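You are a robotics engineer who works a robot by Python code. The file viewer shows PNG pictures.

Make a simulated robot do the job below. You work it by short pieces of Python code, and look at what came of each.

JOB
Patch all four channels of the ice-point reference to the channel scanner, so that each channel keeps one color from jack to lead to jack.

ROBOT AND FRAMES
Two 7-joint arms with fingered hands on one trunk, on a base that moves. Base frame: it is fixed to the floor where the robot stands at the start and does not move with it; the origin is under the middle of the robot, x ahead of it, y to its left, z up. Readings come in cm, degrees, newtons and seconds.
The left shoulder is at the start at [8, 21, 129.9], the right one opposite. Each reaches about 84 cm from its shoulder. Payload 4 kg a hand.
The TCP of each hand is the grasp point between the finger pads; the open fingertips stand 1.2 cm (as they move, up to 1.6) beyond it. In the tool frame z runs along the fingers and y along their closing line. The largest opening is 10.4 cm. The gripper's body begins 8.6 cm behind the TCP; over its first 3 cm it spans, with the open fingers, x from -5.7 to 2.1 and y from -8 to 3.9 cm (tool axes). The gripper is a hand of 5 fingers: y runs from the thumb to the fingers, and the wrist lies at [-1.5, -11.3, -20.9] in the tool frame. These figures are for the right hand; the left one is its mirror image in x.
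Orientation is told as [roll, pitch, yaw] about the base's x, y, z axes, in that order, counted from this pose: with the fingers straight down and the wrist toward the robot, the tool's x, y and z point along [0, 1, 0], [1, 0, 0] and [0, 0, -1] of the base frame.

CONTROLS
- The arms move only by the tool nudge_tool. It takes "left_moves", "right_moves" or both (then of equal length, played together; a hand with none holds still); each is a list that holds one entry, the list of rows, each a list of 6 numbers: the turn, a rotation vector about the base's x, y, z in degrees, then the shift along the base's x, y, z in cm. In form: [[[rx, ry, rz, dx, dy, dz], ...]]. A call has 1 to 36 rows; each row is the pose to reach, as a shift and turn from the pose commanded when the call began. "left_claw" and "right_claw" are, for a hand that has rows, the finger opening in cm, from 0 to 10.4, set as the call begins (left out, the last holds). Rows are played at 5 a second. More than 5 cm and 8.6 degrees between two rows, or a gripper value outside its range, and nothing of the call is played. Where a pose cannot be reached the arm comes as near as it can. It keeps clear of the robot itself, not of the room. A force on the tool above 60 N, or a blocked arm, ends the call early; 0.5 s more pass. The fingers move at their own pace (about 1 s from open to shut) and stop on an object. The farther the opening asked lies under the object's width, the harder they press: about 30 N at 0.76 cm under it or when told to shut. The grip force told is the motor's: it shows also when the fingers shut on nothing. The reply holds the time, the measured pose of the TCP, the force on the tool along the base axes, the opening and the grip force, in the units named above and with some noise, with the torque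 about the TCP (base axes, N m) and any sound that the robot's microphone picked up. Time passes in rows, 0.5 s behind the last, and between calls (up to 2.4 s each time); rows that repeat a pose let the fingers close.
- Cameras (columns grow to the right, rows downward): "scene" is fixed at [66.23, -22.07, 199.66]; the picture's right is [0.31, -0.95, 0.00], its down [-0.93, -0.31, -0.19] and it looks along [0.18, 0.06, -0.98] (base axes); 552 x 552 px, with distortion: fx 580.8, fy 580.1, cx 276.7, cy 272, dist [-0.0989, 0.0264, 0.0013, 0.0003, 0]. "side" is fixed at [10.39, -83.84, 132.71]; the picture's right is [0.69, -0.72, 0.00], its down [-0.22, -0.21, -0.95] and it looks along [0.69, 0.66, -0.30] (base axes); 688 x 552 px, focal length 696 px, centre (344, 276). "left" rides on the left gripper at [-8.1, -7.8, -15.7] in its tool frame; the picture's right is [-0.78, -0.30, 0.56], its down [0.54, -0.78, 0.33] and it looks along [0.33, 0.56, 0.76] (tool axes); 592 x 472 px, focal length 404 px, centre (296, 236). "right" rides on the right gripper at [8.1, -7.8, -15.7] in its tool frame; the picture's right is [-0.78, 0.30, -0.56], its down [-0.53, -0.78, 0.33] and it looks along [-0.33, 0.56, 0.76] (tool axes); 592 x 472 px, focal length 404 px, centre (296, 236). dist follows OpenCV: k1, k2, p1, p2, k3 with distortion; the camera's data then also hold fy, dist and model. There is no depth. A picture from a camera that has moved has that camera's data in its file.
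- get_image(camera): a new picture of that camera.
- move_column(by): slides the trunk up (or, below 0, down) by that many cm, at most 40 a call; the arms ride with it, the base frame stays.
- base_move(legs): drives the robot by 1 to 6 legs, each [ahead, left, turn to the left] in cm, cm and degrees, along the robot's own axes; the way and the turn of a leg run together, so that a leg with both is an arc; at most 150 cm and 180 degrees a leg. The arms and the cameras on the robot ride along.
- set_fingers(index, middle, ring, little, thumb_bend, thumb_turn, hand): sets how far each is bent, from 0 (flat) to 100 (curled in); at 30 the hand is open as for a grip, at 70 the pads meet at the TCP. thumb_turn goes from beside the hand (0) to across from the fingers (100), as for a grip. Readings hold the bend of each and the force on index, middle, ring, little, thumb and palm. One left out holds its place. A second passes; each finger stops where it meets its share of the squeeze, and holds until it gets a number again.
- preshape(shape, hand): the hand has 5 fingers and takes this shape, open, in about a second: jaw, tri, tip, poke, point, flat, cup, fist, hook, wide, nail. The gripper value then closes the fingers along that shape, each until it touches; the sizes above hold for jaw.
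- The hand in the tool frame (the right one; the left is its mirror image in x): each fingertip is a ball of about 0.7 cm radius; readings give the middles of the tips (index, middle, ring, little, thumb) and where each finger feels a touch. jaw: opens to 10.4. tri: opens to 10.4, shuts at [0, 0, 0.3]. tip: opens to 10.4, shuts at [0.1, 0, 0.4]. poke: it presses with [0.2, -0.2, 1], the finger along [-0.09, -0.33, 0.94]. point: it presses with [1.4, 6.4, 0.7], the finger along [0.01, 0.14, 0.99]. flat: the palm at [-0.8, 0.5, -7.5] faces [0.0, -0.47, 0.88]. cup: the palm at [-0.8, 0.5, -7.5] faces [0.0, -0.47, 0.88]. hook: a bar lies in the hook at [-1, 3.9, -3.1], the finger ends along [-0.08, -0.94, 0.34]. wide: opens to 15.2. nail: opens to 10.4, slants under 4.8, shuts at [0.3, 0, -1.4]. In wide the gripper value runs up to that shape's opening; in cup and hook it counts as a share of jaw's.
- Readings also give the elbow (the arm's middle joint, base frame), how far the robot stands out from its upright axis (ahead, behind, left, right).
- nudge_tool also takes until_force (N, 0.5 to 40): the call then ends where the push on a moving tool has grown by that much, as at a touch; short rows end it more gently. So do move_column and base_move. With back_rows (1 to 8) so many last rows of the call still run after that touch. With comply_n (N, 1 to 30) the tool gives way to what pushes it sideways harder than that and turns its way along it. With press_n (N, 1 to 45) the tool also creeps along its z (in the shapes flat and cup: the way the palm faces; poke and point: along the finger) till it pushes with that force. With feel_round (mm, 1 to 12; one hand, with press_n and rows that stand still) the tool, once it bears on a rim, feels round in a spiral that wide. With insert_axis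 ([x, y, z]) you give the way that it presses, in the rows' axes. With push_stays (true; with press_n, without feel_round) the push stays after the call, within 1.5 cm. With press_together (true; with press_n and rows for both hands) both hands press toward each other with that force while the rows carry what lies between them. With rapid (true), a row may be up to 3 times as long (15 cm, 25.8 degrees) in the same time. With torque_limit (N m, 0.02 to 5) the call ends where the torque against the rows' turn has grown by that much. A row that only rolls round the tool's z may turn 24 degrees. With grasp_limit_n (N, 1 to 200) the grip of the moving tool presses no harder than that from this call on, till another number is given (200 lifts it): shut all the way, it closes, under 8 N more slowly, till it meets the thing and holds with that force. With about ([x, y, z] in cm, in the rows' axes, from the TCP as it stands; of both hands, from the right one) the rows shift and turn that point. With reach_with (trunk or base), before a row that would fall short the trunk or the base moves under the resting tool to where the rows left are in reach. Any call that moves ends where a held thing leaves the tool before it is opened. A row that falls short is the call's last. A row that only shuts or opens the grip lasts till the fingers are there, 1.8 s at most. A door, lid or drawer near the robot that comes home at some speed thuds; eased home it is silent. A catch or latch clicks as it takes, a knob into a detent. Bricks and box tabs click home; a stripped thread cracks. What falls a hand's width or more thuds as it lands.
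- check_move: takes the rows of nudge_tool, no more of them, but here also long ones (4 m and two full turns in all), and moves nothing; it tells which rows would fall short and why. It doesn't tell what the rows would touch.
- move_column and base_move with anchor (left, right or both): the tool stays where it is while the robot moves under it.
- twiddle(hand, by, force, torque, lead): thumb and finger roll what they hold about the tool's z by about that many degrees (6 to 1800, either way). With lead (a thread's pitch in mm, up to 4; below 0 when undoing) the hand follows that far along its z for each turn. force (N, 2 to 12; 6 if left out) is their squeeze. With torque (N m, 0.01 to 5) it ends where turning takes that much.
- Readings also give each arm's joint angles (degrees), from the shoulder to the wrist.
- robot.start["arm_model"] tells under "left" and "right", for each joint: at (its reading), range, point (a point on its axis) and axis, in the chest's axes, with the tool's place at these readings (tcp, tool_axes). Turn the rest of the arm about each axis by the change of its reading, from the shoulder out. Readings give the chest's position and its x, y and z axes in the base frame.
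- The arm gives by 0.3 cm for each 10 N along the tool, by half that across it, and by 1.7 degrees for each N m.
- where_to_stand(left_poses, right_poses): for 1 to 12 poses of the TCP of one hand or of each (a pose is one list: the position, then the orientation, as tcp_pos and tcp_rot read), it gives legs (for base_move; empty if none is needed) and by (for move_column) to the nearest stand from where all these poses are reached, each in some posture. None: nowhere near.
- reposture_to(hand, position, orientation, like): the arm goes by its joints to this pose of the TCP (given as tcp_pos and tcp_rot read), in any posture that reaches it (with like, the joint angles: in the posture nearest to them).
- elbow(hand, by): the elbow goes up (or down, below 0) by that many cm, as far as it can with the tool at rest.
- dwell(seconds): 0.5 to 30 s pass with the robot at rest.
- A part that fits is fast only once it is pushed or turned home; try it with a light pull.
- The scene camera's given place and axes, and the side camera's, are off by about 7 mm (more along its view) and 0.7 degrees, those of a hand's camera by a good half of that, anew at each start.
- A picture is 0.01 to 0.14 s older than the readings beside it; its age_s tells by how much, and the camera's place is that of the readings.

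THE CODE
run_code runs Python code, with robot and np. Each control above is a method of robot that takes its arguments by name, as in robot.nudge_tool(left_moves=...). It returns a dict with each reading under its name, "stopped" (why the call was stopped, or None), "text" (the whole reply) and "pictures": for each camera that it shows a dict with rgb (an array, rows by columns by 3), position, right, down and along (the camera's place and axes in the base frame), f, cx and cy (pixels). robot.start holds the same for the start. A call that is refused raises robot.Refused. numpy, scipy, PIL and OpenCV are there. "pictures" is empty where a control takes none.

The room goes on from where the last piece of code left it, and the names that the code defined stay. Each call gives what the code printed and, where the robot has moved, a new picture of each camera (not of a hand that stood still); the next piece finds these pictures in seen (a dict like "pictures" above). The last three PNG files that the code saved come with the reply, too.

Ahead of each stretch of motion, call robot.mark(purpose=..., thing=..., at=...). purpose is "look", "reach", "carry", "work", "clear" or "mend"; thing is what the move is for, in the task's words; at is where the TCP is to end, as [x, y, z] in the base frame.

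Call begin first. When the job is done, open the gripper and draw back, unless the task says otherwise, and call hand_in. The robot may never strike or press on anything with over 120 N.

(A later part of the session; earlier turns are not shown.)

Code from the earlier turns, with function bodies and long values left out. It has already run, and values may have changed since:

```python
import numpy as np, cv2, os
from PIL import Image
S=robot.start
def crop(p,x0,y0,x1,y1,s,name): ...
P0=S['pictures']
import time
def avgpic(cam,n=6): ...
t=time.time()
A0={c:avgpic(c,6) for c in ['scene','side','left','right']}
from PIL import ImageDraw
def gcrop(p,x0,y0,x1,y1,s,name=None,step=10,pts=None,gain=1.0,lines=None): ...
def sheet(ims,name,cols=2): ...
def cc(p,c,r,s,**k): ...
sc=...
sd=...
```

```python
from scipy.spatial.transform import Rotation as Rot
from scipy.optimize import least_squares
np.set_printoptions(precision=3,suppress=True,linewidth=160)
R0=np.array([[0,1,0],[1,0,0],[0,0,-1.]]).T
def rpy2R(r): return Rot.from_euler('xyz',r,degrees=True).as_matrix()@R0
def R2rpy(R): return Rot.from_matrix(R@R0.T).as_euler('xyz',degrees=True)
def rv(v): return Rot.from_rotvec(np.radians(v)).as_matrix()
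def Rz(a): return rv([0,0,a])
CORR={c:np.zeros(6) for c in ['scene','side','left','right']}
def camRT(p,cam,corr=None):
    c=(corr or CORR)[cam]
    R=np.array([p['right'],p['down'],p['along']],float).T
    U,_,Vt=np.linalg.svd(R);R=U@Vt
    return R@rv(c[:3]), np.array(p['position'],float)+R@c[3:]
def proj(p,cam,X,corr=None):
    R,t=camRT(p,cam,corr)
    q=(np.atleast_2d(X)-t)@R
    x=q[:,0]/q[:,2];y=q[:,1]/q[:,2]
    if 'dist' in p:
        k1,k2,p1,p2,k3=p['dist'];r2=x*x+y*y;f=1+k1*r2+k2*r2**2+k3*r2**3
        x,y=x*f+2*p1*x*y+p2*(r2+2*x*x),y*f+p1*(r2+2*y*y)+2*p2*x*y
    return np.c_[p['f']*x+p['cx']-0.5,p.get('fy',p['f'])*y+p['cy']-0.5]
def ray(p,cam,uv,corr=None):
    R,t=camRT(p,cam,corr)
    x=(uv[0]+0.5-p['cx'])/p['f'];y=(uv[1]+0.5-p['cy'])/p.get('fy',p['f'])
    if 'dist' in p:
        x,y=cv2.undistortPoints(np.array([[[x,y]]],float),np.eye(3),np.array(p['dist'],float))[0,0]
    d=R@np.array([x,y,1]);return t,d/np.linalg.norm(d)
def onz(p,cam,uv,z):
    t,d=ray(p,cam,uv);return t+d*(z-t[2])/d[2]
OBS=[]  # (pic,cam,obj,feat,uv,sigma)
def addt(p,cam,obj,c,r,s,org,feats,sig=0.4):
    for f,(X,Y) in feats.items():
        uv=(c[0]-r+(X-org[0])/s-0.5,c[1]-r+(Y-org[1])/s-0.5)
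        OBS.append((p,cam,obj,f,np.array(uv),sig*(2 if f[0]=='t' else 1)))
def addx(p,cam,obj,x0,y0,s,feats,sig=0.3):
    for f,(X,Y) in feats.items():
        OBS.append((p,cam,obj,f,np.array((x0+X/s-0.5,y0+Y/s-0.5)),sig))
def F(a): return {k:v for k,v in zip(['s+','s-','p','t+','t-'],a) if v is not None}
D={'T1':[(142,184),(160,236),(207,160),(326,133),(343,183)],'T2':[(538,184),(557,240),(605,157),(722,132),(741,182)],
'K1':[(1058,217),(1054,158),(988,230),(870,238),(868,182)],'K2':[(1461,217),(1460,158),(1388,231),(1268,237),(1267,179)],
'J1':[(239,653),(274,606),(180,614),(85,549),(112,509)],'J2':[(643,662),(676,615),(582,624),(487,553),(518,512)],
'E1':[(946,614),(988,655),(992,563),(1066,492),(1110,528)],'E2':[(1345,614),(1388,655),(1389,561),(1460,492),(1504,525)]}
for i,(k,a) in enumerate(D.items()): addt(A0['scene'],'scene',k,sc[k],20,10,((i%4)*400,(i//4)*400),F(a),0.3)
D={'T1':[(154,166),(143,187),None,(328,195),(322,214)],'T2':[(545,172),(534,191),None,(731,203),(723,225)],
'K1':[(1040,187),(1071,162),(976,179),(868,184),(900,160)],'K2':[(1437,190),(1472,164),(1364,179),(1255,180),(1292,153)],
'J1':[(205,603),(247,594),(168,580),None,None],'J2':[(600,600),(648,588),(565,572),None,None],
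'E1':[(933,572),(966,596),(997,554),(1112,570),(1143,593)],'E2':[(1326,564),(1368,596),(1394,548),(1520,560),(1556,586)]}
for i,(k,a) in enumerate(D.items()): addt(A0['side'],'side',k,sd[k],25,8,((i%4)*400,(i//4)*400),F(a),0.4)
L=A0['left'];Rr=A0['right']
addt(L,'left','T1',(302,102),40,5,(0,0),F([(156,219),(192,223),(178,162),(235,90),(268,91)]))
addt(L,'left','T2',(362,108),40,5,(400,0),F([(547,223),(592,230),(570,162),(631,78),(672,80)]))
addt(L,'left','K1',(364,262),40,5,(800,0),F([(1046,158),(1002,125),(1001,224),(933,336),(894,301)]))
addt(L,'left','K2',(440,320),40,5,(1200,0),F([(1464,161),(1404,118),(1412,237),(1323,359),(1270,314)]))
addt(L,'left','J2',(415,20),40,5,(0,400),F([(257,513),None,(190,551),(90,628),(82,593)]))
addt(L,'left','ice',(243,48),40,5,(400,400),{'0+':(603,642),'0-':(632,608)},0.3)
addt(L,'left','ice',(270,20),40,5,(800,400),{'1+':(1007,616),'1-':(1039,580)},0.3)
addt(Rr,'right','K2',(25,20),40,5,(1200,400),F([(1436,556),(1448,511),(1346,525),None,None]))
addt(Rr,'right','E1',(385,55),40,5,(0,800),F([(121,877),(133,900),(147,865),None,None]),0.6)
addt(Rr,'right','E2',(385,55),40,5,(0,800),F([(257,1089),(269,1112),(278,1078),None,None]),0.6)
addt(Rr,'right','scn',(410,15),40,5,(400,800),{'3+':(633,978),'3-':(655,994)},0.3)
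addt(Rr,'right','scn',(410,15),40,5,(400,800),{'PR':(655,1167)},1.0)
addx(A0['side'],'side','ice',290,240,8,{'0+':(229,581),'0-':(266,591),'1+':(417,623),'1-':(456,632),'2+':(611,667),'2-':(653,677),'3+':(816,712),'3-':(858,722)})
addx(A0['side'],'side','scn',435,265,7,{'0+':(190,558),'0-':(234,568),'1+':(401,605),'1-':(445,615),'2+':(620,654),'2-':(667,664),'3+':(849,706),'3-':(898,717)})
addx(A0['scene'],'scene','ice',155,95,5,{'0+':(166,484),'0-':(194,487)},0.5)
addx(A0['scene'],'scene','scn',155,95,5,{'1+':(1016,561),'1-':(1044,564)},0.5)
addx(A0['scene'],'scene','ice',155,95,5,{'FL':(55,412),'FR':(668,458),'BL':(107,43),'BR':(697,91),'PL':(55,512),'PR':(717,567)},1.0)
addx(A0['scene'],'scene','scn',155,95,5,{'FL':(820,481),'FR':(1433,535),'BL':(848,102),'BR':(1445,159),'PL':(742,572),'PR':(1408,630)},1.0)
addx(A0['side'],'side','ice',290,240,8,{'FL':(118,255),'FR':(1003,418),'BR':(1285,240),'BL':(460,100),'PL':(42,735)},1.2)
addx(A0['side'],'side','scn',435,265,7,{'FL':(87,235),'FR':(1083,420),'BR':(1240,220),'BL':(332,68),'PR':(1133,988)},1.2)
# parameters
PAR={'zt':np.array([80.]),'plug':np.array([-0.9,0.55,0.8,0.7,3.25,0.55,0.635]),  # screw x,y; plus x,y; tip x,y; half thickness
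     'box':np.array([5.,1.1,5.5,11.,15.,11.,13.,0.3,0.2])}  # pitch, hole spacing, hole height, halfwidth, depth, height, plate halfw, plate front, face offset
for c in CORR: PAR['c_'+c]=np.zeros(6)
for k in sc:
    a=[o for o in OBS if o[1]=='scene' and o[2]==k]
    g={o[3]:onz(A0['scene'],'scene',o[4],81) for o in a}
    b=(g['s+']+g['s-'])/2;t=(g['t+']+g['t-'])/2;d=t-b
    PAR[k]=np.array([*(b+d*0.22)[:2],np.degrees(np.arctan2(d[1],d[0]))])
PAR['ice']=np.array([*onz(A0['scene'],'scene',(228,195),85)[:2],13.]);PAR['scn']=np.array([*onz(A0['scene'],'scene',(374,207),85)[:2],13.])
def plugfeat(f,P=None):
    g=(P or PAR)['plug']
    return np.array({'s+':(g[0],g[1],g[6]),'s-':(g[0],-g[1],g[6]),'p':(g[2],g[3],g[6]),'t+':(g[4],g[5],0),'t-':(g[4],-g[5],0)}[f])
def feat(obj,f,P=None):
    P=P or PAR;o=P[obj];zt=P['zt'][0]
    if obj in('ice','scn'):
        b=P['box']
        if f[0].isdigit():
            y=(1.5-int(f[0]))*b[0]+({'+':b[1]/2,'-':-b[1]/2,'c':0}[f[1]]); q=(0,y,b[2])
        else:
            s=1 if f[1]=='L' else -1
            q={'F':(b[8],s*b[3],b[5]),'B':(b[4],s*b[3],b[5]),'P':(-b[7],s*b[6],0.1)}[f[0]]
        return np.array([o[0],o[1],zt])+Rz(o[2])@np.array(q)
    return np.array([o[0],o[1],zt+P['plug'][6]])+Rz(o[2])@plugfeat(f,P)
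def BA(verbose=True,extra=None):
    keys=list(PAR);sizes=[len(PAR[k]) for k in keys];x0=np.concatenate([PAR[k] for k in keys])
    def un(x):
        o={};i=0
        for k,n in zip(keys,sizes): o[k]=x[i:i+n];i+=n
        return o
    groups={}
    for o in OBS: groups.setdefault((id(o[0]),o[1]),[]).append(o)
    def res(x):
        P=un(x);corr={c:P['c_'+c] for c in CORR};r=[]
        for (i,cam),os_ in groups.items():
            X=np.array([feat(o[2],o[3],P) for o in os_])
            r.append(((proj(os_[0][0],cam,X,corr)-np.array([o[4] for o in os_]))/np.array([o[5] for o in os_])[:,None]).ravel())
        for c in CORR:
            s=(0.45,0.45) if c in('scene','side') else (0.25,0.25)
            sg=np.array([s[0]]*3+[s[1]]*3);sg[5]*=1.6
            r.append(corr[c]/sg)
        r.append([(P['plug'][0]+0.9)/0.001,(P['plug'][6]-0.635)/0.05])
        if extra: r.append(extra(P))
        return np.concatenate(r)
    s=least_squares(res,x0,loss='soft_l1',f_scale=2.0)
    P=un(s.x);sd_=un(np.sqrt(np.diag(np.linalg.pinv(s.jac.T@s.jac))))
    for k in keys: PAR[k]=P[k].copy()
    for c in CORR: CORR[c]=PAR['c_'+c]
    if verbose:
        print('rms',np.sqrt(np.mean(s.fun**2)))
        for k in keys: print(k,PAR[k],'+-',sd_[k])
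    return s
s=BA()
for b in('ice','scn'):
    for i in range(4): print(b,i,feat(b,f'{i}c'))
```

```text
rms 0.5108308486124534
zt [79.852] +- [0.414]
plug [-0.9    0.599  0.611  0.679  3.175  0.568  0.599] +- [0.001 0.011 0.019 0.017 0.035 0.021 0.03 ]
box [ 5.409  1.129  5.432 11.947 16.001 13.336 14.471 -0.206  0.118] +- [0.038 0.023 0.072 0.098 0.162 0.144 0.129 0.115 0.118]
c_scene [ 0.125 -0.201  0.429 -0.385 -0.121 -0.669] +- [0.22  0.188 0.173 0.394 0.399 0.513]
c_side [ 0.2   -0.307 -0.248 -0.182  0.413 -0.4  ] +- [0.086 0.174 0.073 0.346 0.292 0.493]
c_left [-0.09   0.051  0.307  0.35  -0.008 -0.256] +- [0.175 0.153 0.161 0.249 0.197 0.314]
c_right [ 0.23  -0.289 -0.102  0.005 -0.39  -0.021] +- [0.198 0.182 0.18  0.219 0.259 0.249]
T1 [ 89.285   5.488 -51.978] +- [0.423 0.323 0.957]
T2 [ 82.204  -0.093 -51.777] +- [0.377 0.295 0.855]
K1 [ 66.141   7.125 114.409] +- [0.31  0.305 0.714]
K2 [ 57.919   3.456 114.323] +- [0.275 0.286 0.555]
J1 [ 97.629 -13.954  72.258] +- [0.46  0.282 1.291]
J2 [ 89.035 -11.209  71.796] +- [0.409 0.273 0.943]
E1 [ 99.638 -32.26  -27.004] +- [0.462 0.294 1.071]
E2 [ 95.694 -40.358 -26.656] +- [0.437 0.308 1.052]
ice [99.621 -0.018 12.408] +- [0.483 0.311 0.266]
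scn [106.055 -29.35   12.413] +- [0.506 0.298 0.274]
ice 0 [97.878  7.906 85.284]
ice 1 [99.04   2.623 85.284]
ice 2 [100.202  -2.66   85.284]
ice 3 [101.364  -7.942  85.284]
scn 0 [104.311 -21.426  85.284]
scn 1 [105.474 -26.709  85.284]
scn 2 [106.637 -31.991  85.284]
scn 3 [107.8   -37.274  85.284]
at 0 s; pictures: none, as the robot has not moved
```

```python
def boxedges(x0,x1,y0,y1,z0,z1):
    c=lambda i,j,k:np.array([(x0,x1)[i],(y0,y1)[j],(z0,z1)[k]])
    E=[]
    for a in(0,1):
        for b in(0,1):
            E+= [[c(0,a,b),c(1,a,b)],[c(a,0,b),c(a,1,b)],[c(a,b,0),c(a,b,1)]]
    return np.array(E)
PB=[-1.8,1.7,1.27,0.635]
def plugE():
    E=list(boxedges(PB[0],PB[1],-PB[2],PB[2],-PB[3],PB[3]))
    for s in(1,-1): E.append([[PB[1],s*0.555,0],[3.2,s*0.555,0]])
    return np.array(E)
def plugpose(k): return Rz(PAR[k][2]),np.array([PAR[k][0],PAR[k][1],PAR['zt'][0]+PAR['plug'][6]])
def pluglines(p,cam,R,t): return [proj(p,cam,e@R.T+t) for e in plugE()]
sheet([cc(L,c,40,8,lines=pluglines(L,'left',*plugpose(k))) for k,c in [('K1',(364,262)),('K2',(440,320))]],'a.png',2)
TH=12.41
def toT(X):
    X=np.atleast_2d(X); return (X-np.array([*PAR['ice'][:2],0]))@Rz(TH)
def fromT(X):
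    return np.array(X,float)@Rz(TH).T+np.array([*PAR['ice'][:2],0])
for uv in [(20,388),(200,405),(551,437),(64,100),(551,136)]:
    X=onz(A0['scene'],'scene',uv,79.85);print(uv,X,toT(X))
for k in sc: print(k,toT(plugpose(k)[1]),PAR[k][2]-TH)
for b in('ice','scn'):
    for i in range(4): print(b,i,toT(feat(b,f'{i}c')))
print('robot',toT([0,0,0]))
cords={'T':[(182,243),(150,253),(110,268),(85,278),(74,295),(80,311),(100,316),(130,308),(165,295),(195,283)],
'K':[(156,339),(200,335),(240,328),(268,332),(283,350),(276,368),(245,377),(200,381),(160,383)],
'J':[(298,235),(330,255),(355,272),(385,293),(392,315),(378,330),(360,329),(320,305),(295,285),(273,269)],
'E':[(368,254),(345,280),(320,306),(300,332),(298,354),(315,365),(338,358),(362,332),(385,303),(400,283)]}
for k,c in cords.items():
    X=np.array([onz(A0['scene'],'scene',u,80.1) for u in c]);print(k,np.linalg.norm(np.diff(X,axis=0),axis=1).sum());print(toT(X)[:,:2].round(1).tolist())
# top-down map of table in table frame
def ortho(p,cam,z,u0,u1,v0,v1,s):
    us=np.arange(u1,u0,-1/s);vs=np.arange(v1,v0,-1/s)
    U,V=np.meshgrid(us,vs,indexing='ij')
    X=fromT(np.c_[U.ravel(),V.ravel(),np.full(U.size,z)])
    q=proj(p,cam,X).astype(np.float32)
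    im=Image.fromarray(cv2.remap(p['rgb'],q[:,0].reshape(U.shape),q[:,1].reshape(U.shape),cv2.INTER_CUBIC))
    d=ImageDraw.Draw(im)
    for u in range(int(np.ceil(u0/5)*5),int(u1),5): d.text((2,(u1-u)*s-5),str(u),fill=(255,0,0));d.line([(22,(u1-u)*s),(30,(u1-u)*s)],fill=(255,0,0))
    for v in range(int(np.ceil(v0/5)*5),int(v1),5): d.text(((v1-v)*s-6,10),str(v),fill=(255,0,0));d.line([((v1-v)*s,0),((v1-v)*s,8)],fill=(255,0,0))
    return im
ortho(A0['scene'],'scene',80.3,-50,8,-55,38,14).save('b.png')
```

```text
(20, 388) [48.352 29.28  79.85 ] [[-43.775  39.632  79.85 ]]
(200, 405) [57.083 -7.692 79.85 ] [[-43.193   1.647  79.85 ]]
(551, 437) [ 72.548 -78.27   79.85 ] [[-43.258 -70.605  79.85 ]]
(64, 100) [111.623  44.919  79.85 ] [[21.378 41.308 79.85 ]]
(551, 136) [137.279 -63.761  79.85 ] [[ 23.08  -70.347  79.85 ]]
T1 [[-8.911  7.599 80.451]] -64.38775193876543
T2 [[-17.026   3.67   80.451]] -64.18737241422832
K1 [[-31.163  14.172  80.451]] 101.99890448202854
K2 [[-39.981  12.355  80.451]] 101.91311982372011
J1 [[ -4.94  -13.183  80.451]] 59.84757251941457
J2 [[-12.743  -8.654  80.451]] 59.38551367107871
E1 [[ -6.913 -31.492  80.451]] -39.41416967295684
E2 [[-12.505 -38.553  80.451]] -39.06555443842403
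ice 0 [[ 0.     8.113 85.284]]
ice 1 [[ 0.     2.704 85.284]]
ice 2 [[-0.    -2.704 85.284]]
ice 3 [[-0.    -8.113 85.284]]
scn 0 [[ -0.02  -21.916  85.284]]
scn 1 [[ -0.02  -27.325  85.284]]
scn 2 [[ -0.019 -32.734  85.284]]
scn 3 [[ -0.019 -38.143  85.284]]
robot [[-97.289  21.427   0.   ]]
T 55.6091096775042
[[-9.9, 9.5], [-12.7, 16.0], [-16.8, 24.2], [-19.4, 29.3], [-23.3, 31.1], [-26.5, 29.2], [-27.2, 24.8], [-24.8, 18.7], [-21.4, 11.6], [-18.3, 5.6]]
K 56.34026563962527
[[-30.8, 12.3], [-29.0, 3.3], [-26.8, -4.8], [-27.1, -10.7], [-30.4, -14.1], [-34.2, -13.0], [-36.7, -6.9], [-38.4, 2.2], [-39.6, 10.3]]
J 57.14906069550005
[[-5.8, -15.0], [-9.6, -22.2], [-12.7, -27.7], [-16.6, -34.3], [-21.1, -36.1], [-24.5, -33.4], [-24.6, -29.6], [-20.4, -20.9], [-16.7, -15.4], [-13.7, -10.4]]
E 56.32921509416444
[[-8.6, -30.2], [-14.6, -25.8], [-20.6, -21.0], [-26.4, -17.3], [-31.0, -17.3], [-32.9, -20.9], [-31.0, -25.5], [-25.2, -30.1], [-18.7, -34.5], [-14.2, -37.4]]
at 0 s; pictures: a.png, b.png
```

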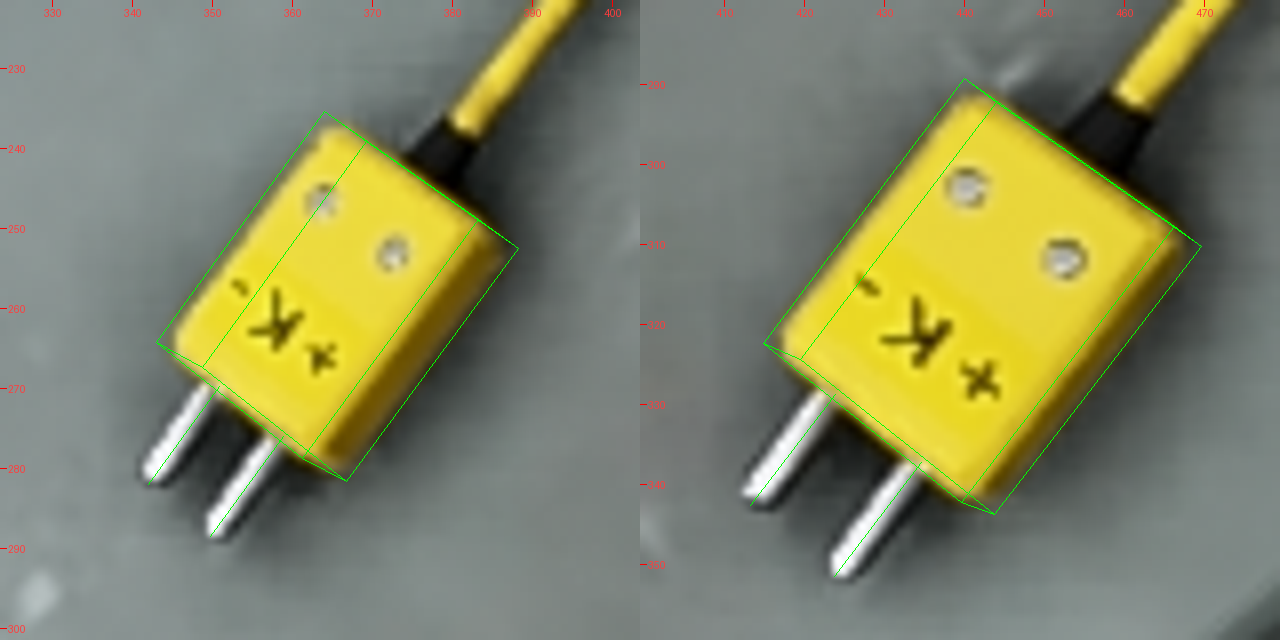

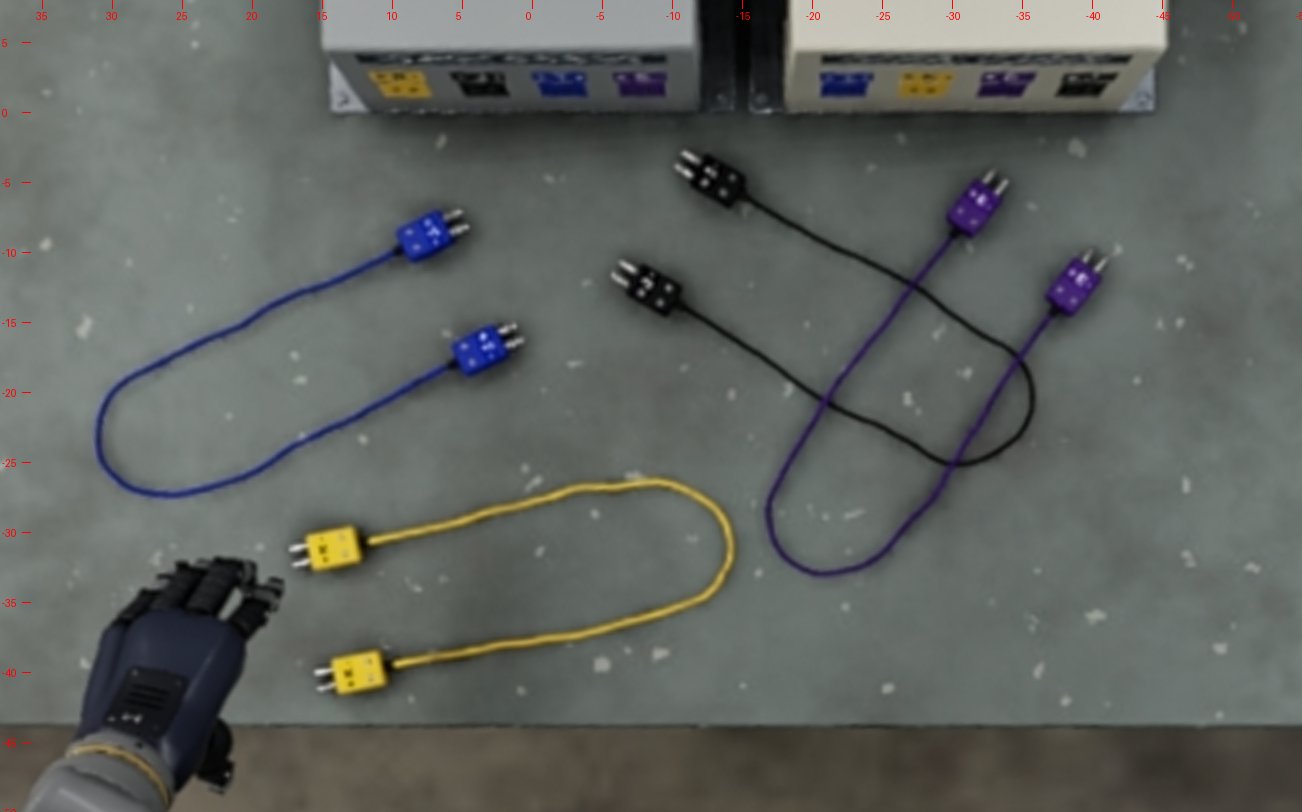

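```python
AM=S['arm_model']
def fk(h,q):
    m=AM[h];R=np.eye(3);t=np.zeros(3);pts=[];axs=[]
    for i in range(7):
        a=np.array(m['axis'][i],float);a/=np.linalg.norm(a);p=np.array(m['point'][i])
        pts.append(R@p+t);axs.append(R@a)
        Ri=rv(a*(q[i]-m['at'][i]));t=R@(p-Ri@p)+t;R=R@Ri
    return R@np.array(m['tcp'])+t,R@np.array(m['tool_axes']).T,np.array(pts),np.array(axs)
CH=np.array(S['chest axes']).T;CP=np.array(S['chest position'])
for h in('left','right'):
    p,R,pts,_=fk(h,S[h+'_joint angles']);print(CH@p+CP,R2rpy(CH@R),(pts@CH.T+CP).round(1).tolist())
    print('wrist in tool',R.T@(pts[5]-p))
# sign check of joint axes is by the model; swivel-parametrised search
def ik(h,p,R,q0,it=60):
    q=np.array(q0,float);rg=np.array(AM[h]['range']);mid=rg.mean(1);half=(rg[:,1]-rg[:,0])/2
    for k in range(it):
        pp,RR,pts,ax=fk(h,q)
        e=np.r_[p-pp,20*Rot.from_matrix(R@RR.T).as_rotvec()]
        J=np.r_[np.cross(ax,pp-pts).T,20*ax.T]
        Ji=J.T@np.linalg.inv(J@J.T+1.0*np.eye(6))
        g=-((q-mid)/half)**5*0.15
        dq=Ji@e+(np.eye(7)-np.linalg.pinv(J)@J)@g*(k<it-8)
        m=np.abs(dq).max()
        if m>0.3:dq*=0.3/m
        q=np.clip(q+np.degrees(dq),rg[:,0],rg[:,1])
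    pp,RR,pts,ax=fk(h,q)
    err=np.linalg.norm(np.r_[p-pp,20*Rot.from_matrix(R@RR.T).as_rotvec()])
    return q,err,(half-np.abs(q-mid)).min(),pts
def toolR(h,head,tau):
    # head: heading of the pins (base frame), tau: lean back
    c,s=np.cos(np.radians(tau)),np.sin(np.radians(tau))
    x=np.array([c,0,s]);z=np.array([s,0,-c])
    if h=='left': x=-x
    return Rz(head)@np.array([x,np.cross(z,x),z]).T
print(R2rpy(toolR('right',0,10)),R2rpy(toolR('left',0,10)))
JK={'iK':('ice',0),'iJ':('ice',1),'iT':('ice',2),'iE':('ice',3),'sT':('scn',0),'sK':('scn',1),'sE':('scn',2),'sJ':('scn',3)}
def jack(k): return feat(JK[k][0],f'{JK[k][1]}c')
def posesfor(h,tau=9):
    o={}
    for k in sc: o[k]=(plugpose(k)[1]+[0,0,0.6],toolR(h,PAR[k][2],tau))
    for k in JK: o[k]=(jack(k)+Rz(TH)@[-2,0,0.6],toolR(h,TH,tau))
    return o
def evalstand(h,u,v,hd,dz,keys=None):
    b=fromT([u,v,0]);Rb=Rz(TH+hd);out={}
    for k,(p,R) in posesfor(h).items():
        if keys and k not in keys: continue
        pc=CH.T@(Rb.T@(p-b)-CP-[0,0,dz]);Rc=CH.T@Rb.T@R
        best=None
        for q0 in ([10,30,0,90,0,-80,-60],[10,60,60,70,0,-80,-60],[10,60,-60,70,0,-80,-60]):
            q0=np.array(q0,float)
            if h=='left': q0*=[1,1,-1,1,-1,1,-1]
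            q,err,mg,pts=ik(h,pc,Rc,q0,40)
            sc_=mg if err<0.2 else -err
            if best is None or sc_>best[0]: best=(sc_,q,(CH@pts[3]+CP+[0,0,dz]))
        out[k]=best
    return out
t=time.time()
for h,st in [('right',(-72,18,0,-10)),('left',(-72,-42,0,-10))]:
    o=evalstand(h,*st);print(h,st)
    for k,b in o.items(): print(' ',k,round(b[0],1),b[1].round(0),b[2].round(0))
print(time.time()-t)
for h in ('right','left'):
    o=posesfor(h)
    for ks in (['J2','iJ','E1','iE','E2','sE','J1','sJ'],['T1','iT','T2','sT'],['K2','iK','K1','sK']):
        try:
            r=robot.where_to_stand(**{h+'_poses':[[*map(float,o[k][0]),*map(float,R2rpy(o[k][1]))] for k in ks]});print(h,ks,r['text'])
        except Exception as e: print(e)
```

```text
[ 53.415   6.463 101.066] [ 0.106 -0.143  0.291] [[8.0, 21.0, 137.0], [8.0, 21.0, 130.0], [12.3, 19.8, 122.2], [20.9, 17.7, 103.0], [26.9, 14.8, 110.2], [42.0, 7.9, 122.0], [46.2, 7.9, 116.4]]
wrist in tool [  1.501 -11.348 -20.92 ]
[ 30.652 -25.639 105.623] [0.227 1.32  0.438] [[8.0, -21.0, 137.0], [8.0, -21.0, 130.0], [8.6, -21.1, 121.0], [8.2, -20.4, 99.9], [10.9, -22.1, 109.2], [19.8, -27.3, 126.8], [23.9, -27.3, 121.1]]
wrist in tool [ -1.51  -11.356 -20.918]
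[ 10.   0. -90.] [-10.   0.  90.]
right (-72, 18, 0, -10)
  T1 -25.7 [   8.   74.   88.    2.  -97. -110.  172.] [ 37. -23. 112.]
  T2 -2.3 [ -15.   72.   80.    2.  -93. -108.  172.] [ 35. -12. 111.]
  K1 36.7 [ 11.  -2. -35. 110.  -1. -71.  14.] [  5. -22.  90.]
  K2 22.9 [-14. -21. -13. 124.  -5. -65.  16.] [ -4. -25.  93.]
  J1 53.9 [-17.  54.  65.  56. -36. -51.  -3.] [ 30. -12. 101.]
  J2 56.8 [-36.  43.  71.  80. -30. -58.  -2.] [23. -8. 97.]
  E1 -21.2 [ 21.  86.  23.   2. -63. -78. 135.] [ 36. -31. 116.]
  E2 -11.2 [  29.   76.   60.    2. -101.  -80.  126.] [ 34. -33. 112.]
  iK -14.0 [-14.  82.  58.   2. -97. -87. 130.] [ 36. -12. 115.]
  iJ -12.8 [-10.  81.  55.   2. -96. -83. 124.] [ 37. -14. 114.]
  iT -1.1 [-12.  77.  56.   2. -94. -79. 112.] [ 36. -14. 112.]
  iE 10.6 [-12.  73.  57.  13. -94. -76. 102.] [ 35. -14. 110.]
  sT 9.0 [  3.  74.  55.  11. -91. -68.  92.] [ 36. -21. 110.]
  sK -3.6 [ 14.  78.  52.   2. -91. -65.  95.] [ 37. -26. 112.]
  sE -15.7 [ 25.  82.  49.   2. -92. -61.  98.] [ 35. -32. 115.]
  sJ -22.2 [ 32.  85.  46.   2. -91. -58.  99.] [ 34. -35. 116.]
left (-72, -42, 0, -10)
  T1 40.8 [ 51.  56. -52.  43.  44. -48.   8.] [ 22.  41. 102.]
  T2 48.1 [ 36.  30.  -1.  72.  14. -67.  -7.] [19. 29. 93.]
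  K1 11.1 [  28.   68.   64.   18.  -85. -104.  151.] [ 33.  32. 108.]
  K2 17.6 [ 11.  60.  80.  56. -95. -97. 129.] [ 34.  24. 105.]
  J1 -31.7 [ 16.  91.  46.   2. -70. -95. 172.] [ 37.  28. 119.]
  J2 -10.3 [  8.  77.  47.   2. -73. -98. 158.] [ 37.  23. 112.]
  E1 46.7 [-33.  47.  32.  51. -52. -68.  68.] [25.  9. 98.]
  E2 39.8 [-47.  43.  34.  58. -55. -75.  75.] [20.  6. 97.]
  iK -15.6 [ 20.  85.  19.   2. -60. -57.  97.] [ 36.  31. 115.]
  iJ -2.7 [ 12.  77.  22.   2. -60. -65.  94.] [ 36.  26. 112.]
  iT 9.7 [ 11.  72. -37.  12.  -3. -74.  98.] [ 35.  27. 109.]
  iE 13.7 [  6.  70. -36.  16.  -4. -79. 102.] [ 35.  25. 108.]
  sT -2.1 [-12.  77.  27.   2. -66. -80. 114.] [ 36.  14. 112.]
  sK -6.6 [-18.  81.  -6.   2. -32. -81. 118.] [ 36.  12. 113.]
  sE -13.8 [-18.  85.  29.   2. -67. -83. 128.] [ 36.  11. 116.]
  sJ -22.0 [-28.  92.  -6.   2. -30. -80. 129.] [ 35.   7. 119.]
2.0150513648986816
right ['J2', 'iJ', 'E1', 'iE', 'E2', 'sE', 'J1', 'sJ'] legs: [[37.5, 0.0, 0.0], [0.0, 0.0, 30.0]]
by: -20.0
right ['T1', 'iT', 'T2', 'sT'] legs: [[30.0, 7.5, 0.0], [0.0, 0.0, 60.0]]
by: -10.0
right ['K2', 'iK', 'K1', 'sK'] legs: [[37.5, 0.0, 0.0], [0.0, 0.0, 30.0]]
by: -10.0
left ['J2', 'iJ', 'E1', 'iE', 'E2', 'sE', 'J1', 'sJ'] legs: [[52.5, -45.0, 0.0], [0.0, 0.0, -15.0]]
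by: -10.0
left ['T1', 'iT', 'T2', 'sT'] legs: [[52.5, -45.0, 0.0]]
by: 0.0
left ['K2', 'iK', 'K1', 'sK'] legs: [[52.5, -37.5, 0.0]]
by: -10.0
at 0 s; pictures: scene, side
```

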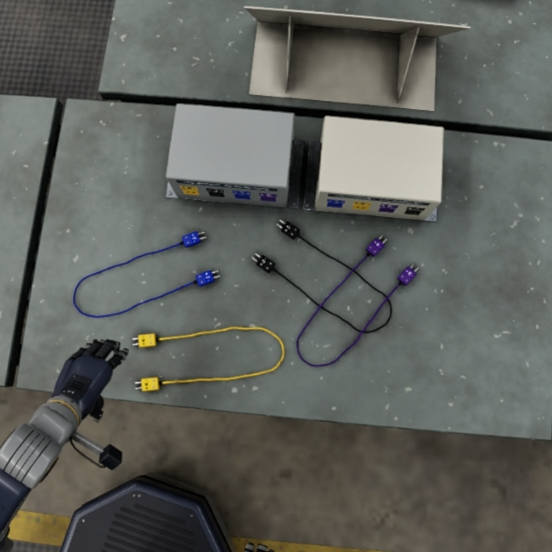

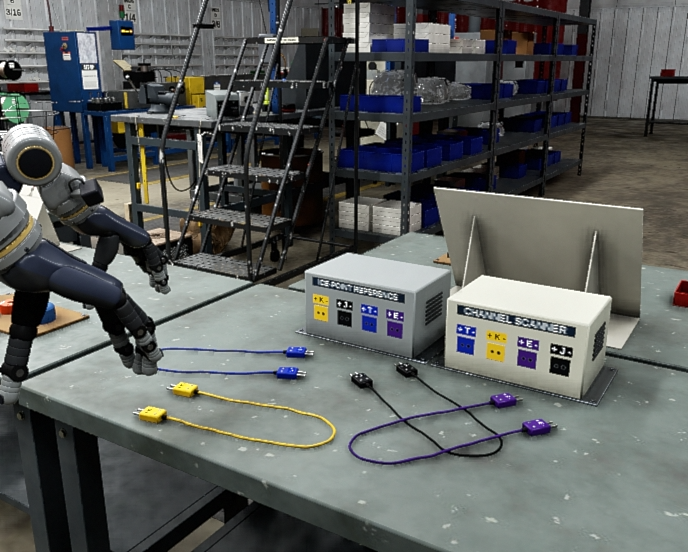

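```python
# upright model: analytic swivel IK
def setup(h):
    m=AM[h];q=np.zeros(7)
    p,R,pts,ax=fk(h,q)
    return CH@p+CP,CH@R,pts@CH.T+CP,ax@CH.T
Z={h:setup(h) for h in('left','right')}
for h in Z: print(Z[h][0],'\n',Z[h][1],'\n',Z[h][2].round(1).tolist(),Z[h][3].round(2).tolist())
for z in (15,25,35): print(z,[onz(A0['scene'],'scene',u,z).round(1) for u in [(140,476),(72,515),(215,497),(62,550),(232,550)]])
gcrop(A0['side'],0,330,330,552,4,'a.png',gain=2.0,step=50)
gcrop(A0['right'],0,0,592,472,2,'b.png',gain=2.2,step=50)
gcrop(A0['scene'],0,380,300,552,4,'c.png',gain=1.8,step=50)
```

```text
[ 4.458 19.488 46.442] 
 [[-0.     0.799 -0.602]
 [ 1.     0.     0.   ]
 [ 0.    -0.602 -0.799]] 
 [[8.0, 21.0, 137.0], [8.0, 21.0, 130.0], [8.0, 21.0, 121.0], [6.0, 21.0, 100.0], [8.0, 21.0, 90.4], [8.0, 21.0, 70.0], [8.0, 21.0, 63.0]] [[0.0, 0.0, 1.0], [-0.0, -1.0, 0.0], [-0.0, -0.0, 1.0], [-0.0, -1.0, -0.0], [0.0, -0.0, 1.0], [0.0, -1.0, -0.0], [-0.0, 0.0, 1.0]]
[  4.448 -19.504  46.433] 
 [[ 0.     0.799 -0.602]
 [ 1.    -0.     0.   ]
 [-0.    -0.602 -0.799]] 
 [[8.0, -21.0, 137.0], [8.0, -21.0, 130.0], [8.0, -21.0, 121.0], [6.0, -21.0, 100.0], [8.0, -21.0, 90.4], [8.0, -21.0, 70.0], [8.0, -21.0, 63.0]] [[-0.0, -0.0, -1.0], [-0.0, -1.0, -0.0], [-0.0, -0.0, -1.0], [-0.0, -1.0, 0.0], [-0.0, -0.0, -1.0], [-0.0, -1.0, 0.0], [-0.0, -0.0, -1.0]]
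15 [array([25.8, 10.5, 15. ]), array([ 7.8, 26.8, 15. ]), array([ 27.3, -13.6,  15. ]), array([-3. , 26.1, 15. ]), array([ 14. , -23.4,  15. ])]
25 [array([28. ,  8.8, 25. ]), array([11. , 24.2, 25. ]), array([ 29.4, -14. ,  25. ]), array([ 0.7, 23.6, 25. ]), array([ 16.8, -23.4,  25. ])]
35 [array([30.2,  7.1, 35. ]), array([14.1, 21.5, 35. ]), array([ 31.5, -14.4,  35. ]), array([ 4.4, 21. , 35. ]), array([ 19.6, -23.3,  35. ])]
at 0 s; pictures: a.png, b.png, c.png
```

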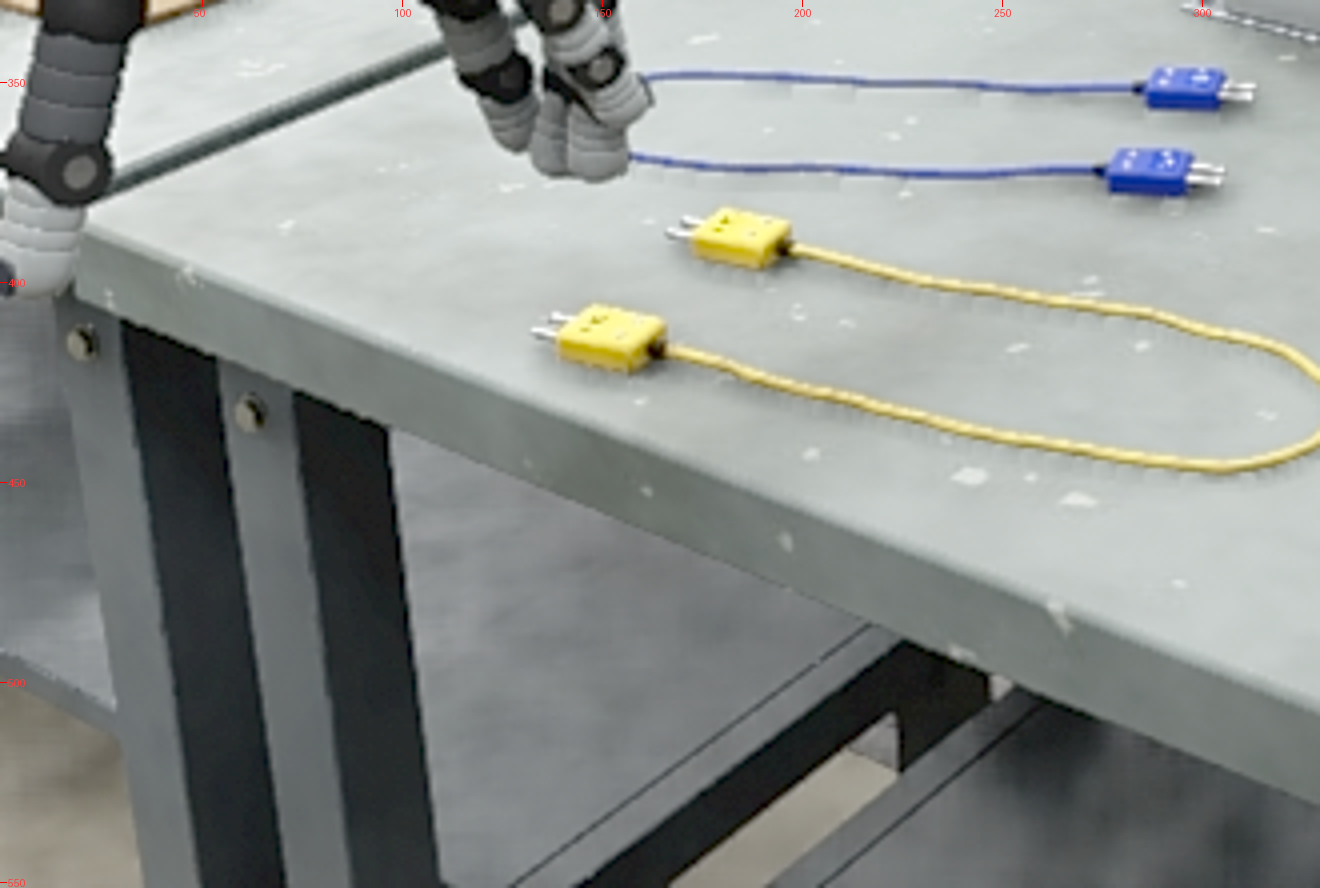

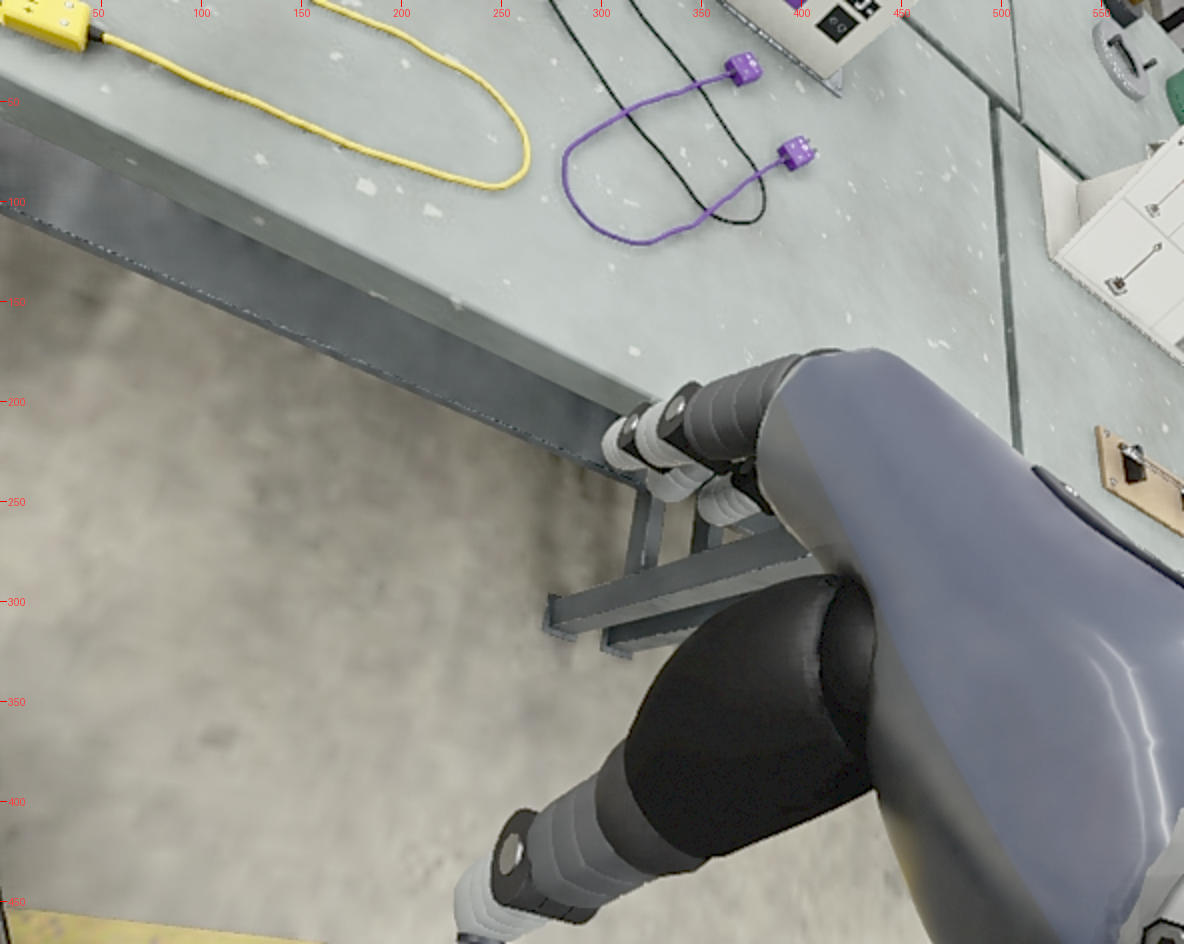

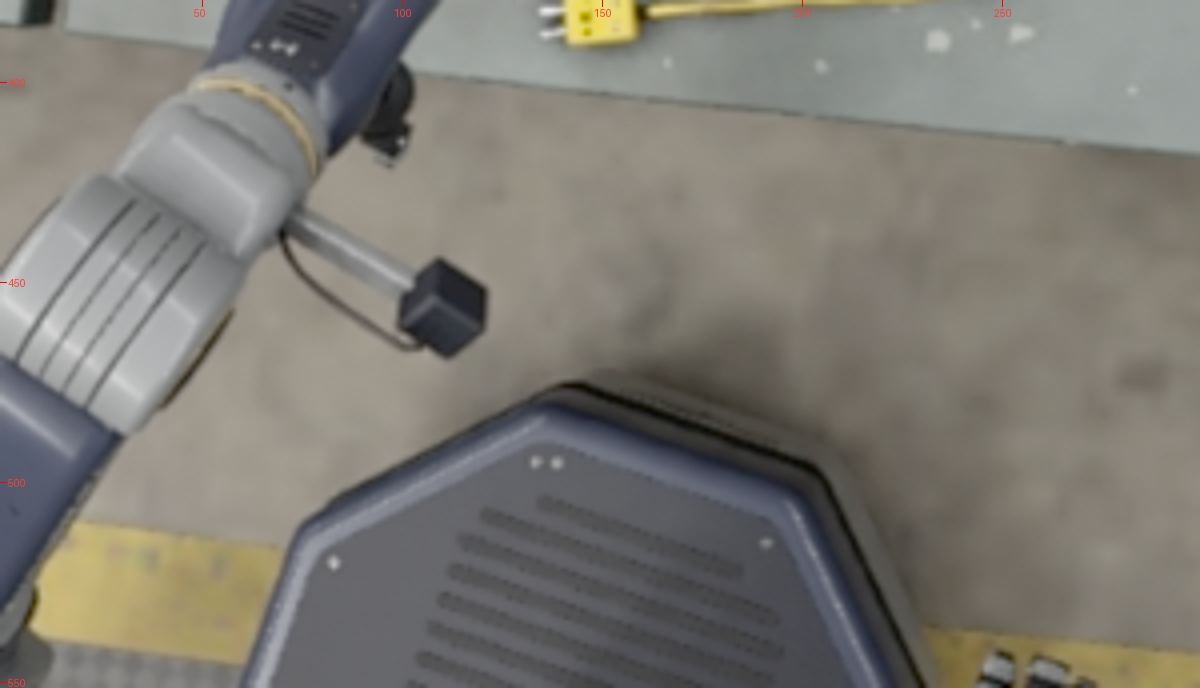

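```python
Rr=A0['right']
print('foot',toT(onz(Rr,'right',(274,313),0)))
for z in(12,18,24,30): print(z,toT(onz(Rr,'right',(0,103),z)),toT(onz(Rr,'right',(320,240),z)),'rail',toT(onz(Rr,'right',(314,287),z)))
def swivel(h,p,R,psis):
    # p,R in upright robot frame with column at start height. returns joints (n,7), elbow (n,3)
    p0,Rt0,pts,ax=Z[h];sh=pts[1];w0=pts[5]
    w=p+R@(Rt0.T@(w0-p0));d=np.linalg.norm(w-sh);l=np.hypot(30,2)
    if d>2*l-0.3: return None
    inner=2*np.degrees(np.arcsin(d/2/l));q4=180-inner-2*np.degrees(np.arctan2(2,30))
    q4=180-inner+0*0
    # numeric q4 from distance
    qs=np.linspace(-10,150,321);e0=pts[3]
    ds=[np.linalg.norm(e0+rv(ax[3]*a)@(w0-e0)-sh) for a in qs[::8]]
    qq=qs[::8];ds=np.array(ds);i=ds.argmax();q4=np.interp(-d,-ds[i:],qq[i:])
    R4=rv(ax[3]*q4);w1=e0+R4@(w0-e0)-sh;n=(w-sh)/d
    def frame(a,b):
        a=a/np.linalg.norm(a);b=b-a*(a@b);b/=np.linalg.norm(b);return np.array([a,b,np.cross(a,b)]).T
    F0=frame(w1,e0-sh);dn=np.array([0,0,-1.]);out=[];sg=ax[0][2].round();sg3=ax[2][2].round()
    for ps in psis:
        Rs=frame(n,rv(n*ps)@dn)@F0.T
        a,b,c=Rot.from_matrix(Rs).as_euler('ZYZ',degrees=True)
        # want q2=-b positive
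        a,b,c=(a+360)%360-180,-b,(c+360)%360-180
        Rw=(Rs@R4).T@R@Rt0.T
        e,f,g=Rot.from_matrix(Rw).as_euler('ZYZ',degrees=True)
        out.append([a*sg,-b,c*sg3,q4,e*sg3,-f,g*sg3,*(sh+Rs@(e0-sh))])
    return np.array(out)
def margin(h,Q):
    rg=np.array(AM[h]['range']);return np.minimum(Q[:,:7]-rg[:,0],rg[:,1]-Q[:,:7]).min(1)
import warnings;warnings.filterwarnings('ignore')
p,R,_,_=fk('left',S['left_joint angles']);print(swivel('left',CH@p+CP,CH@R,[-10,0,10]).round(0),S['left_joint angles'])
def relpose(p,R,st,tilt=1.5):
    u,v,hd,dz=st;b=fromT([u,v,0]);Rb=Rz(TH+hd)@rv([0,tilt,0])
    return Rb.T@(p-b)-[0,0,dz],Rb.T@R
def ev(h,st,keys=None,show=False):
    o={}
    for k,(p,R) in posesfor(h).items():
        if keys and k not in keys: continue
        ps=np.arange(-150,151,15)
        Q=swivel(h,*relpose(p,R,st),ps)
        if Q is None: o[k]=-99;continue
        m=margin(h,Q);i=m.argmax();o[k]=round(m[i])
        if show: print(k,ps[i],Q[i].round(0),'ok psi',ps[m>5].tolist())
    return o
for st in [(-66,10,20,-10),(-66,10,35,-10),(-66,5,35,-15),(-66,0,30,-15),(-66,20,45,-10),(-66,25,60,-10),(-66,-5,10,-15)]:
    print(st,ev('right',st))
ev('right',(-66,5,35,-15),show=True)
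```

```text
foot [[-39.109 -63.525   0.   ]]
12 [[-13.187  28.569  12.   ]] [[-12.45  -69.957  12.   ]] rail [[-29.924 -70.36   12.   ]]
18 [[-16.533  26.908  18.   ]] [[-15.836 -66.203  18.   ]] rail [[-32.35  -66.584  18.   ]]
24 [[-19.879  25.247  24.   ]] [[-19.222 -62.449  24.   ]] rail [[-34.776 -62.807  24.   ]]
30 [[-23.224  23.585  30.   ]] [[-22.608 -58.694  30.   ]] rail [[-37.201 -59.031  30.   ]]
[[-36.  31.  19.  96. -19. -88.  10.  19.  12. 103.]
 [-21.  30.   0.  96. -13. -90.  17.  20.  16. 103.]
 [ -7.  31. -19.  96.  -6. -91.  25.  22.  20. 103.]] [-15.4, 30.0, -7.5, 95.6, -10.2, -90.8, 20.0]
(-66, 10, 20, -10) {'T1': 12, 'T2': 21, 'K1': 13, 'K2': 3, 'J1': 50, 'J2': 34, 'E1': 45, 'E2': 53, 'iK': 42, 'iJ': 44, 'iT': 46, 'iE': 50, 'sT': 56, 'sK': 56, 'sE': 55, 'sJ': 57}
(-66, 10, 35, -10) {'T1': 18, 'T2': 29, 'K1': -3, 'K2': -7, 'J1': 46, 'J2': 29, 'E1': 50, 'E2': 57, 'iK': 46, 'iJ': 46, 'iT': 51, 'iE': 55, 'sT': 55, 'sK': 57, 'sE': 57, 'sJ': 59}
(-66, 5, 35, -15) {'T1': 15, 'T2': 24, 'K1': 11, 'K2': 4, 'J1': 37, 'J2': 22, 'E1': 47, 'E2': 52, 'iK': 40, 'iJ': 41, 'iT': 42, 'iE': 47, 'sT': 53, 'sK': 52, 'sE': 52, 'sJ': 51}
(-66, 0, 30, -15) {'T1': 11, 'T2': 22, 'K1': 22, 'K2': 7, 'J1': 38, 'J2': 25, 'E1': 47, 'E2': 48, 'iK': 32, 'iJ': 38, 'iT': 41, 'iE': 41, 'sT': 52, 'sK': 52, 'sE': 52, 'sJ': 52}
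(-66, 20, 45, -10) {'T1': 32, 'T2': 37, 'K1': -13, 'K2': -2, 'J1': 46, 'J2': 37, 'E1': 39, 'E2': 33, 'iK': 53, 'iJ': 53, 'iT': 53, 'iE': 54, 'sT': 58, 'sK': 56, 'sE': 46, 'sJ': 34}
(-66, 25, 60, -10) {'T1': 36, 'T2': 37, 'K1': 8, 'K2': 14, 'J1': 30, 'J2': 35, 'E1': -99, 'E2': -99, 'iK': 52, 'iJ': 53, 'iT': 55, 'iE': 57, 'sT': 31, 'sK': 19, 'sE': 1, 'sJ': -99}
(-66, -5, 10, -15) {'T1': -99, 'T2': 9, 'K1': 31, 'K2': 26, 'J1': 49, 'J2': 35, 'E1': 34, 'E2': 45, 'iK': -99, 'iJ': 10, 'iT': 28, 'iE': 35, 'sT': 42, 'sK': 46, 'sE': 50, 'sJ': 50}
T1 -120 [  31.   91. -123.   55.  121. -100. -151.   33.  -38.  132.] ok psi [-135, -120, -105, 90, 105, 120]
T2 -120 [  42.   96. -123.   82.  120.  -90. -139.   29.  -42.  134.] ok psi [-135, -120, -105, -90, 90, 105, 120, 135]
K1 -105 [  25.   85. -135.  136.   23.  -93.  153.   34.  -35.  129.] ok psi [-120, -105, -90, -75, -60, -45, -30, 120]
K2 -120 [ -24.   93. -143.  137.   51.  -93. -160.   36.  -10.  133.] ok psi []
J1 45 [-17.  40.  86. 110. -23. -74. -15.  26. -13. 107.] ok psi [-135, -120, -105, -15, 0, 15, 30, 45, 60, 75, 90, 105, 120, 135]
J2 15 [-69.  14. 114. 125. -14. -80.  16.   9. -13. 101.] ok psi [-135, -120, -105, 15, 30, 45, 60, 75, 90, 105, 120, 135]
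E1 90 [  15.   77.  100.   73. -116.  -63.   90.   37.  -27.  124.] ok psi [-135, -120, -105, -90, 15, 30, 45, 60, 75, 90, 105, 120]
E2 75 [ 23.  67.  90.  79. -98. -63.  73.  34. -30. 118.] ok psi [-135, -120, 0, 15, 30, 45, 60, 75, 90, 105, 120]
iK 90 [ -34.   83.   95.   71. -122.  -75.   99.   31.   -3.  126.] ok psi [-135, -120, -105, 30, 45, 60, 75, 90, 105, 120]
iJ 90 [ -32.   83.   96.   79. -120.  -69.   91.   32.   -3.  126.] ok psi [-135, -120, -105, 30, 45, 60, 75, 90, 105, 120]
iT 75 [ -29.   72.   86.   84. -104.  -73.   78.   32.   -5.  121.] ok psi [-135, -120, -105, 30, 45, 60, 75, 90, 105, 120]
iE 75 [ -24.   72.   87.   89. -101.  -68.   70.   33.   -8.  121.] ok psi [-135, -120, -105, -90, 15, 30, 45, 60, 75, 90, 105, 120]
sT 75 [ -5.  71.  88.  91. -90. -59.  48.  36. -17. 120.] ok psi [-135, -120, -105, -90, -75, 0, 15, 30, 45, 60, 75, 90, 105, 120]
sK 75 [  5.  72.  87.  88. -86. -57.  41.  36. -21. 120.] ok psi [-135, -120, -105, -90, -75, -60, -45, -30, -15, 0, 15, 30, 45, 60, 75, 90, 105, 120, 135]
sE 75 [ 14.  72.  86.  84. -82. -56.  35.  36. -26. 121.] ok psi [-135, -120, -105, -90, -75, -60, -45, -30, -15, 0, 15, 30, 45, 60, 75, 90, 105, 120, 135]
sJ 60 [ 26.  63.  72.  77. -70. -64.  33.  33. -31. 116.] ok psi [-135, -120, -105, -60, -45, -30, -15, 0, 15, 30, 45, 60, 75, 90, 105, 120, 135]
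at 0 s; pictures: none, as the robot has not moved
```

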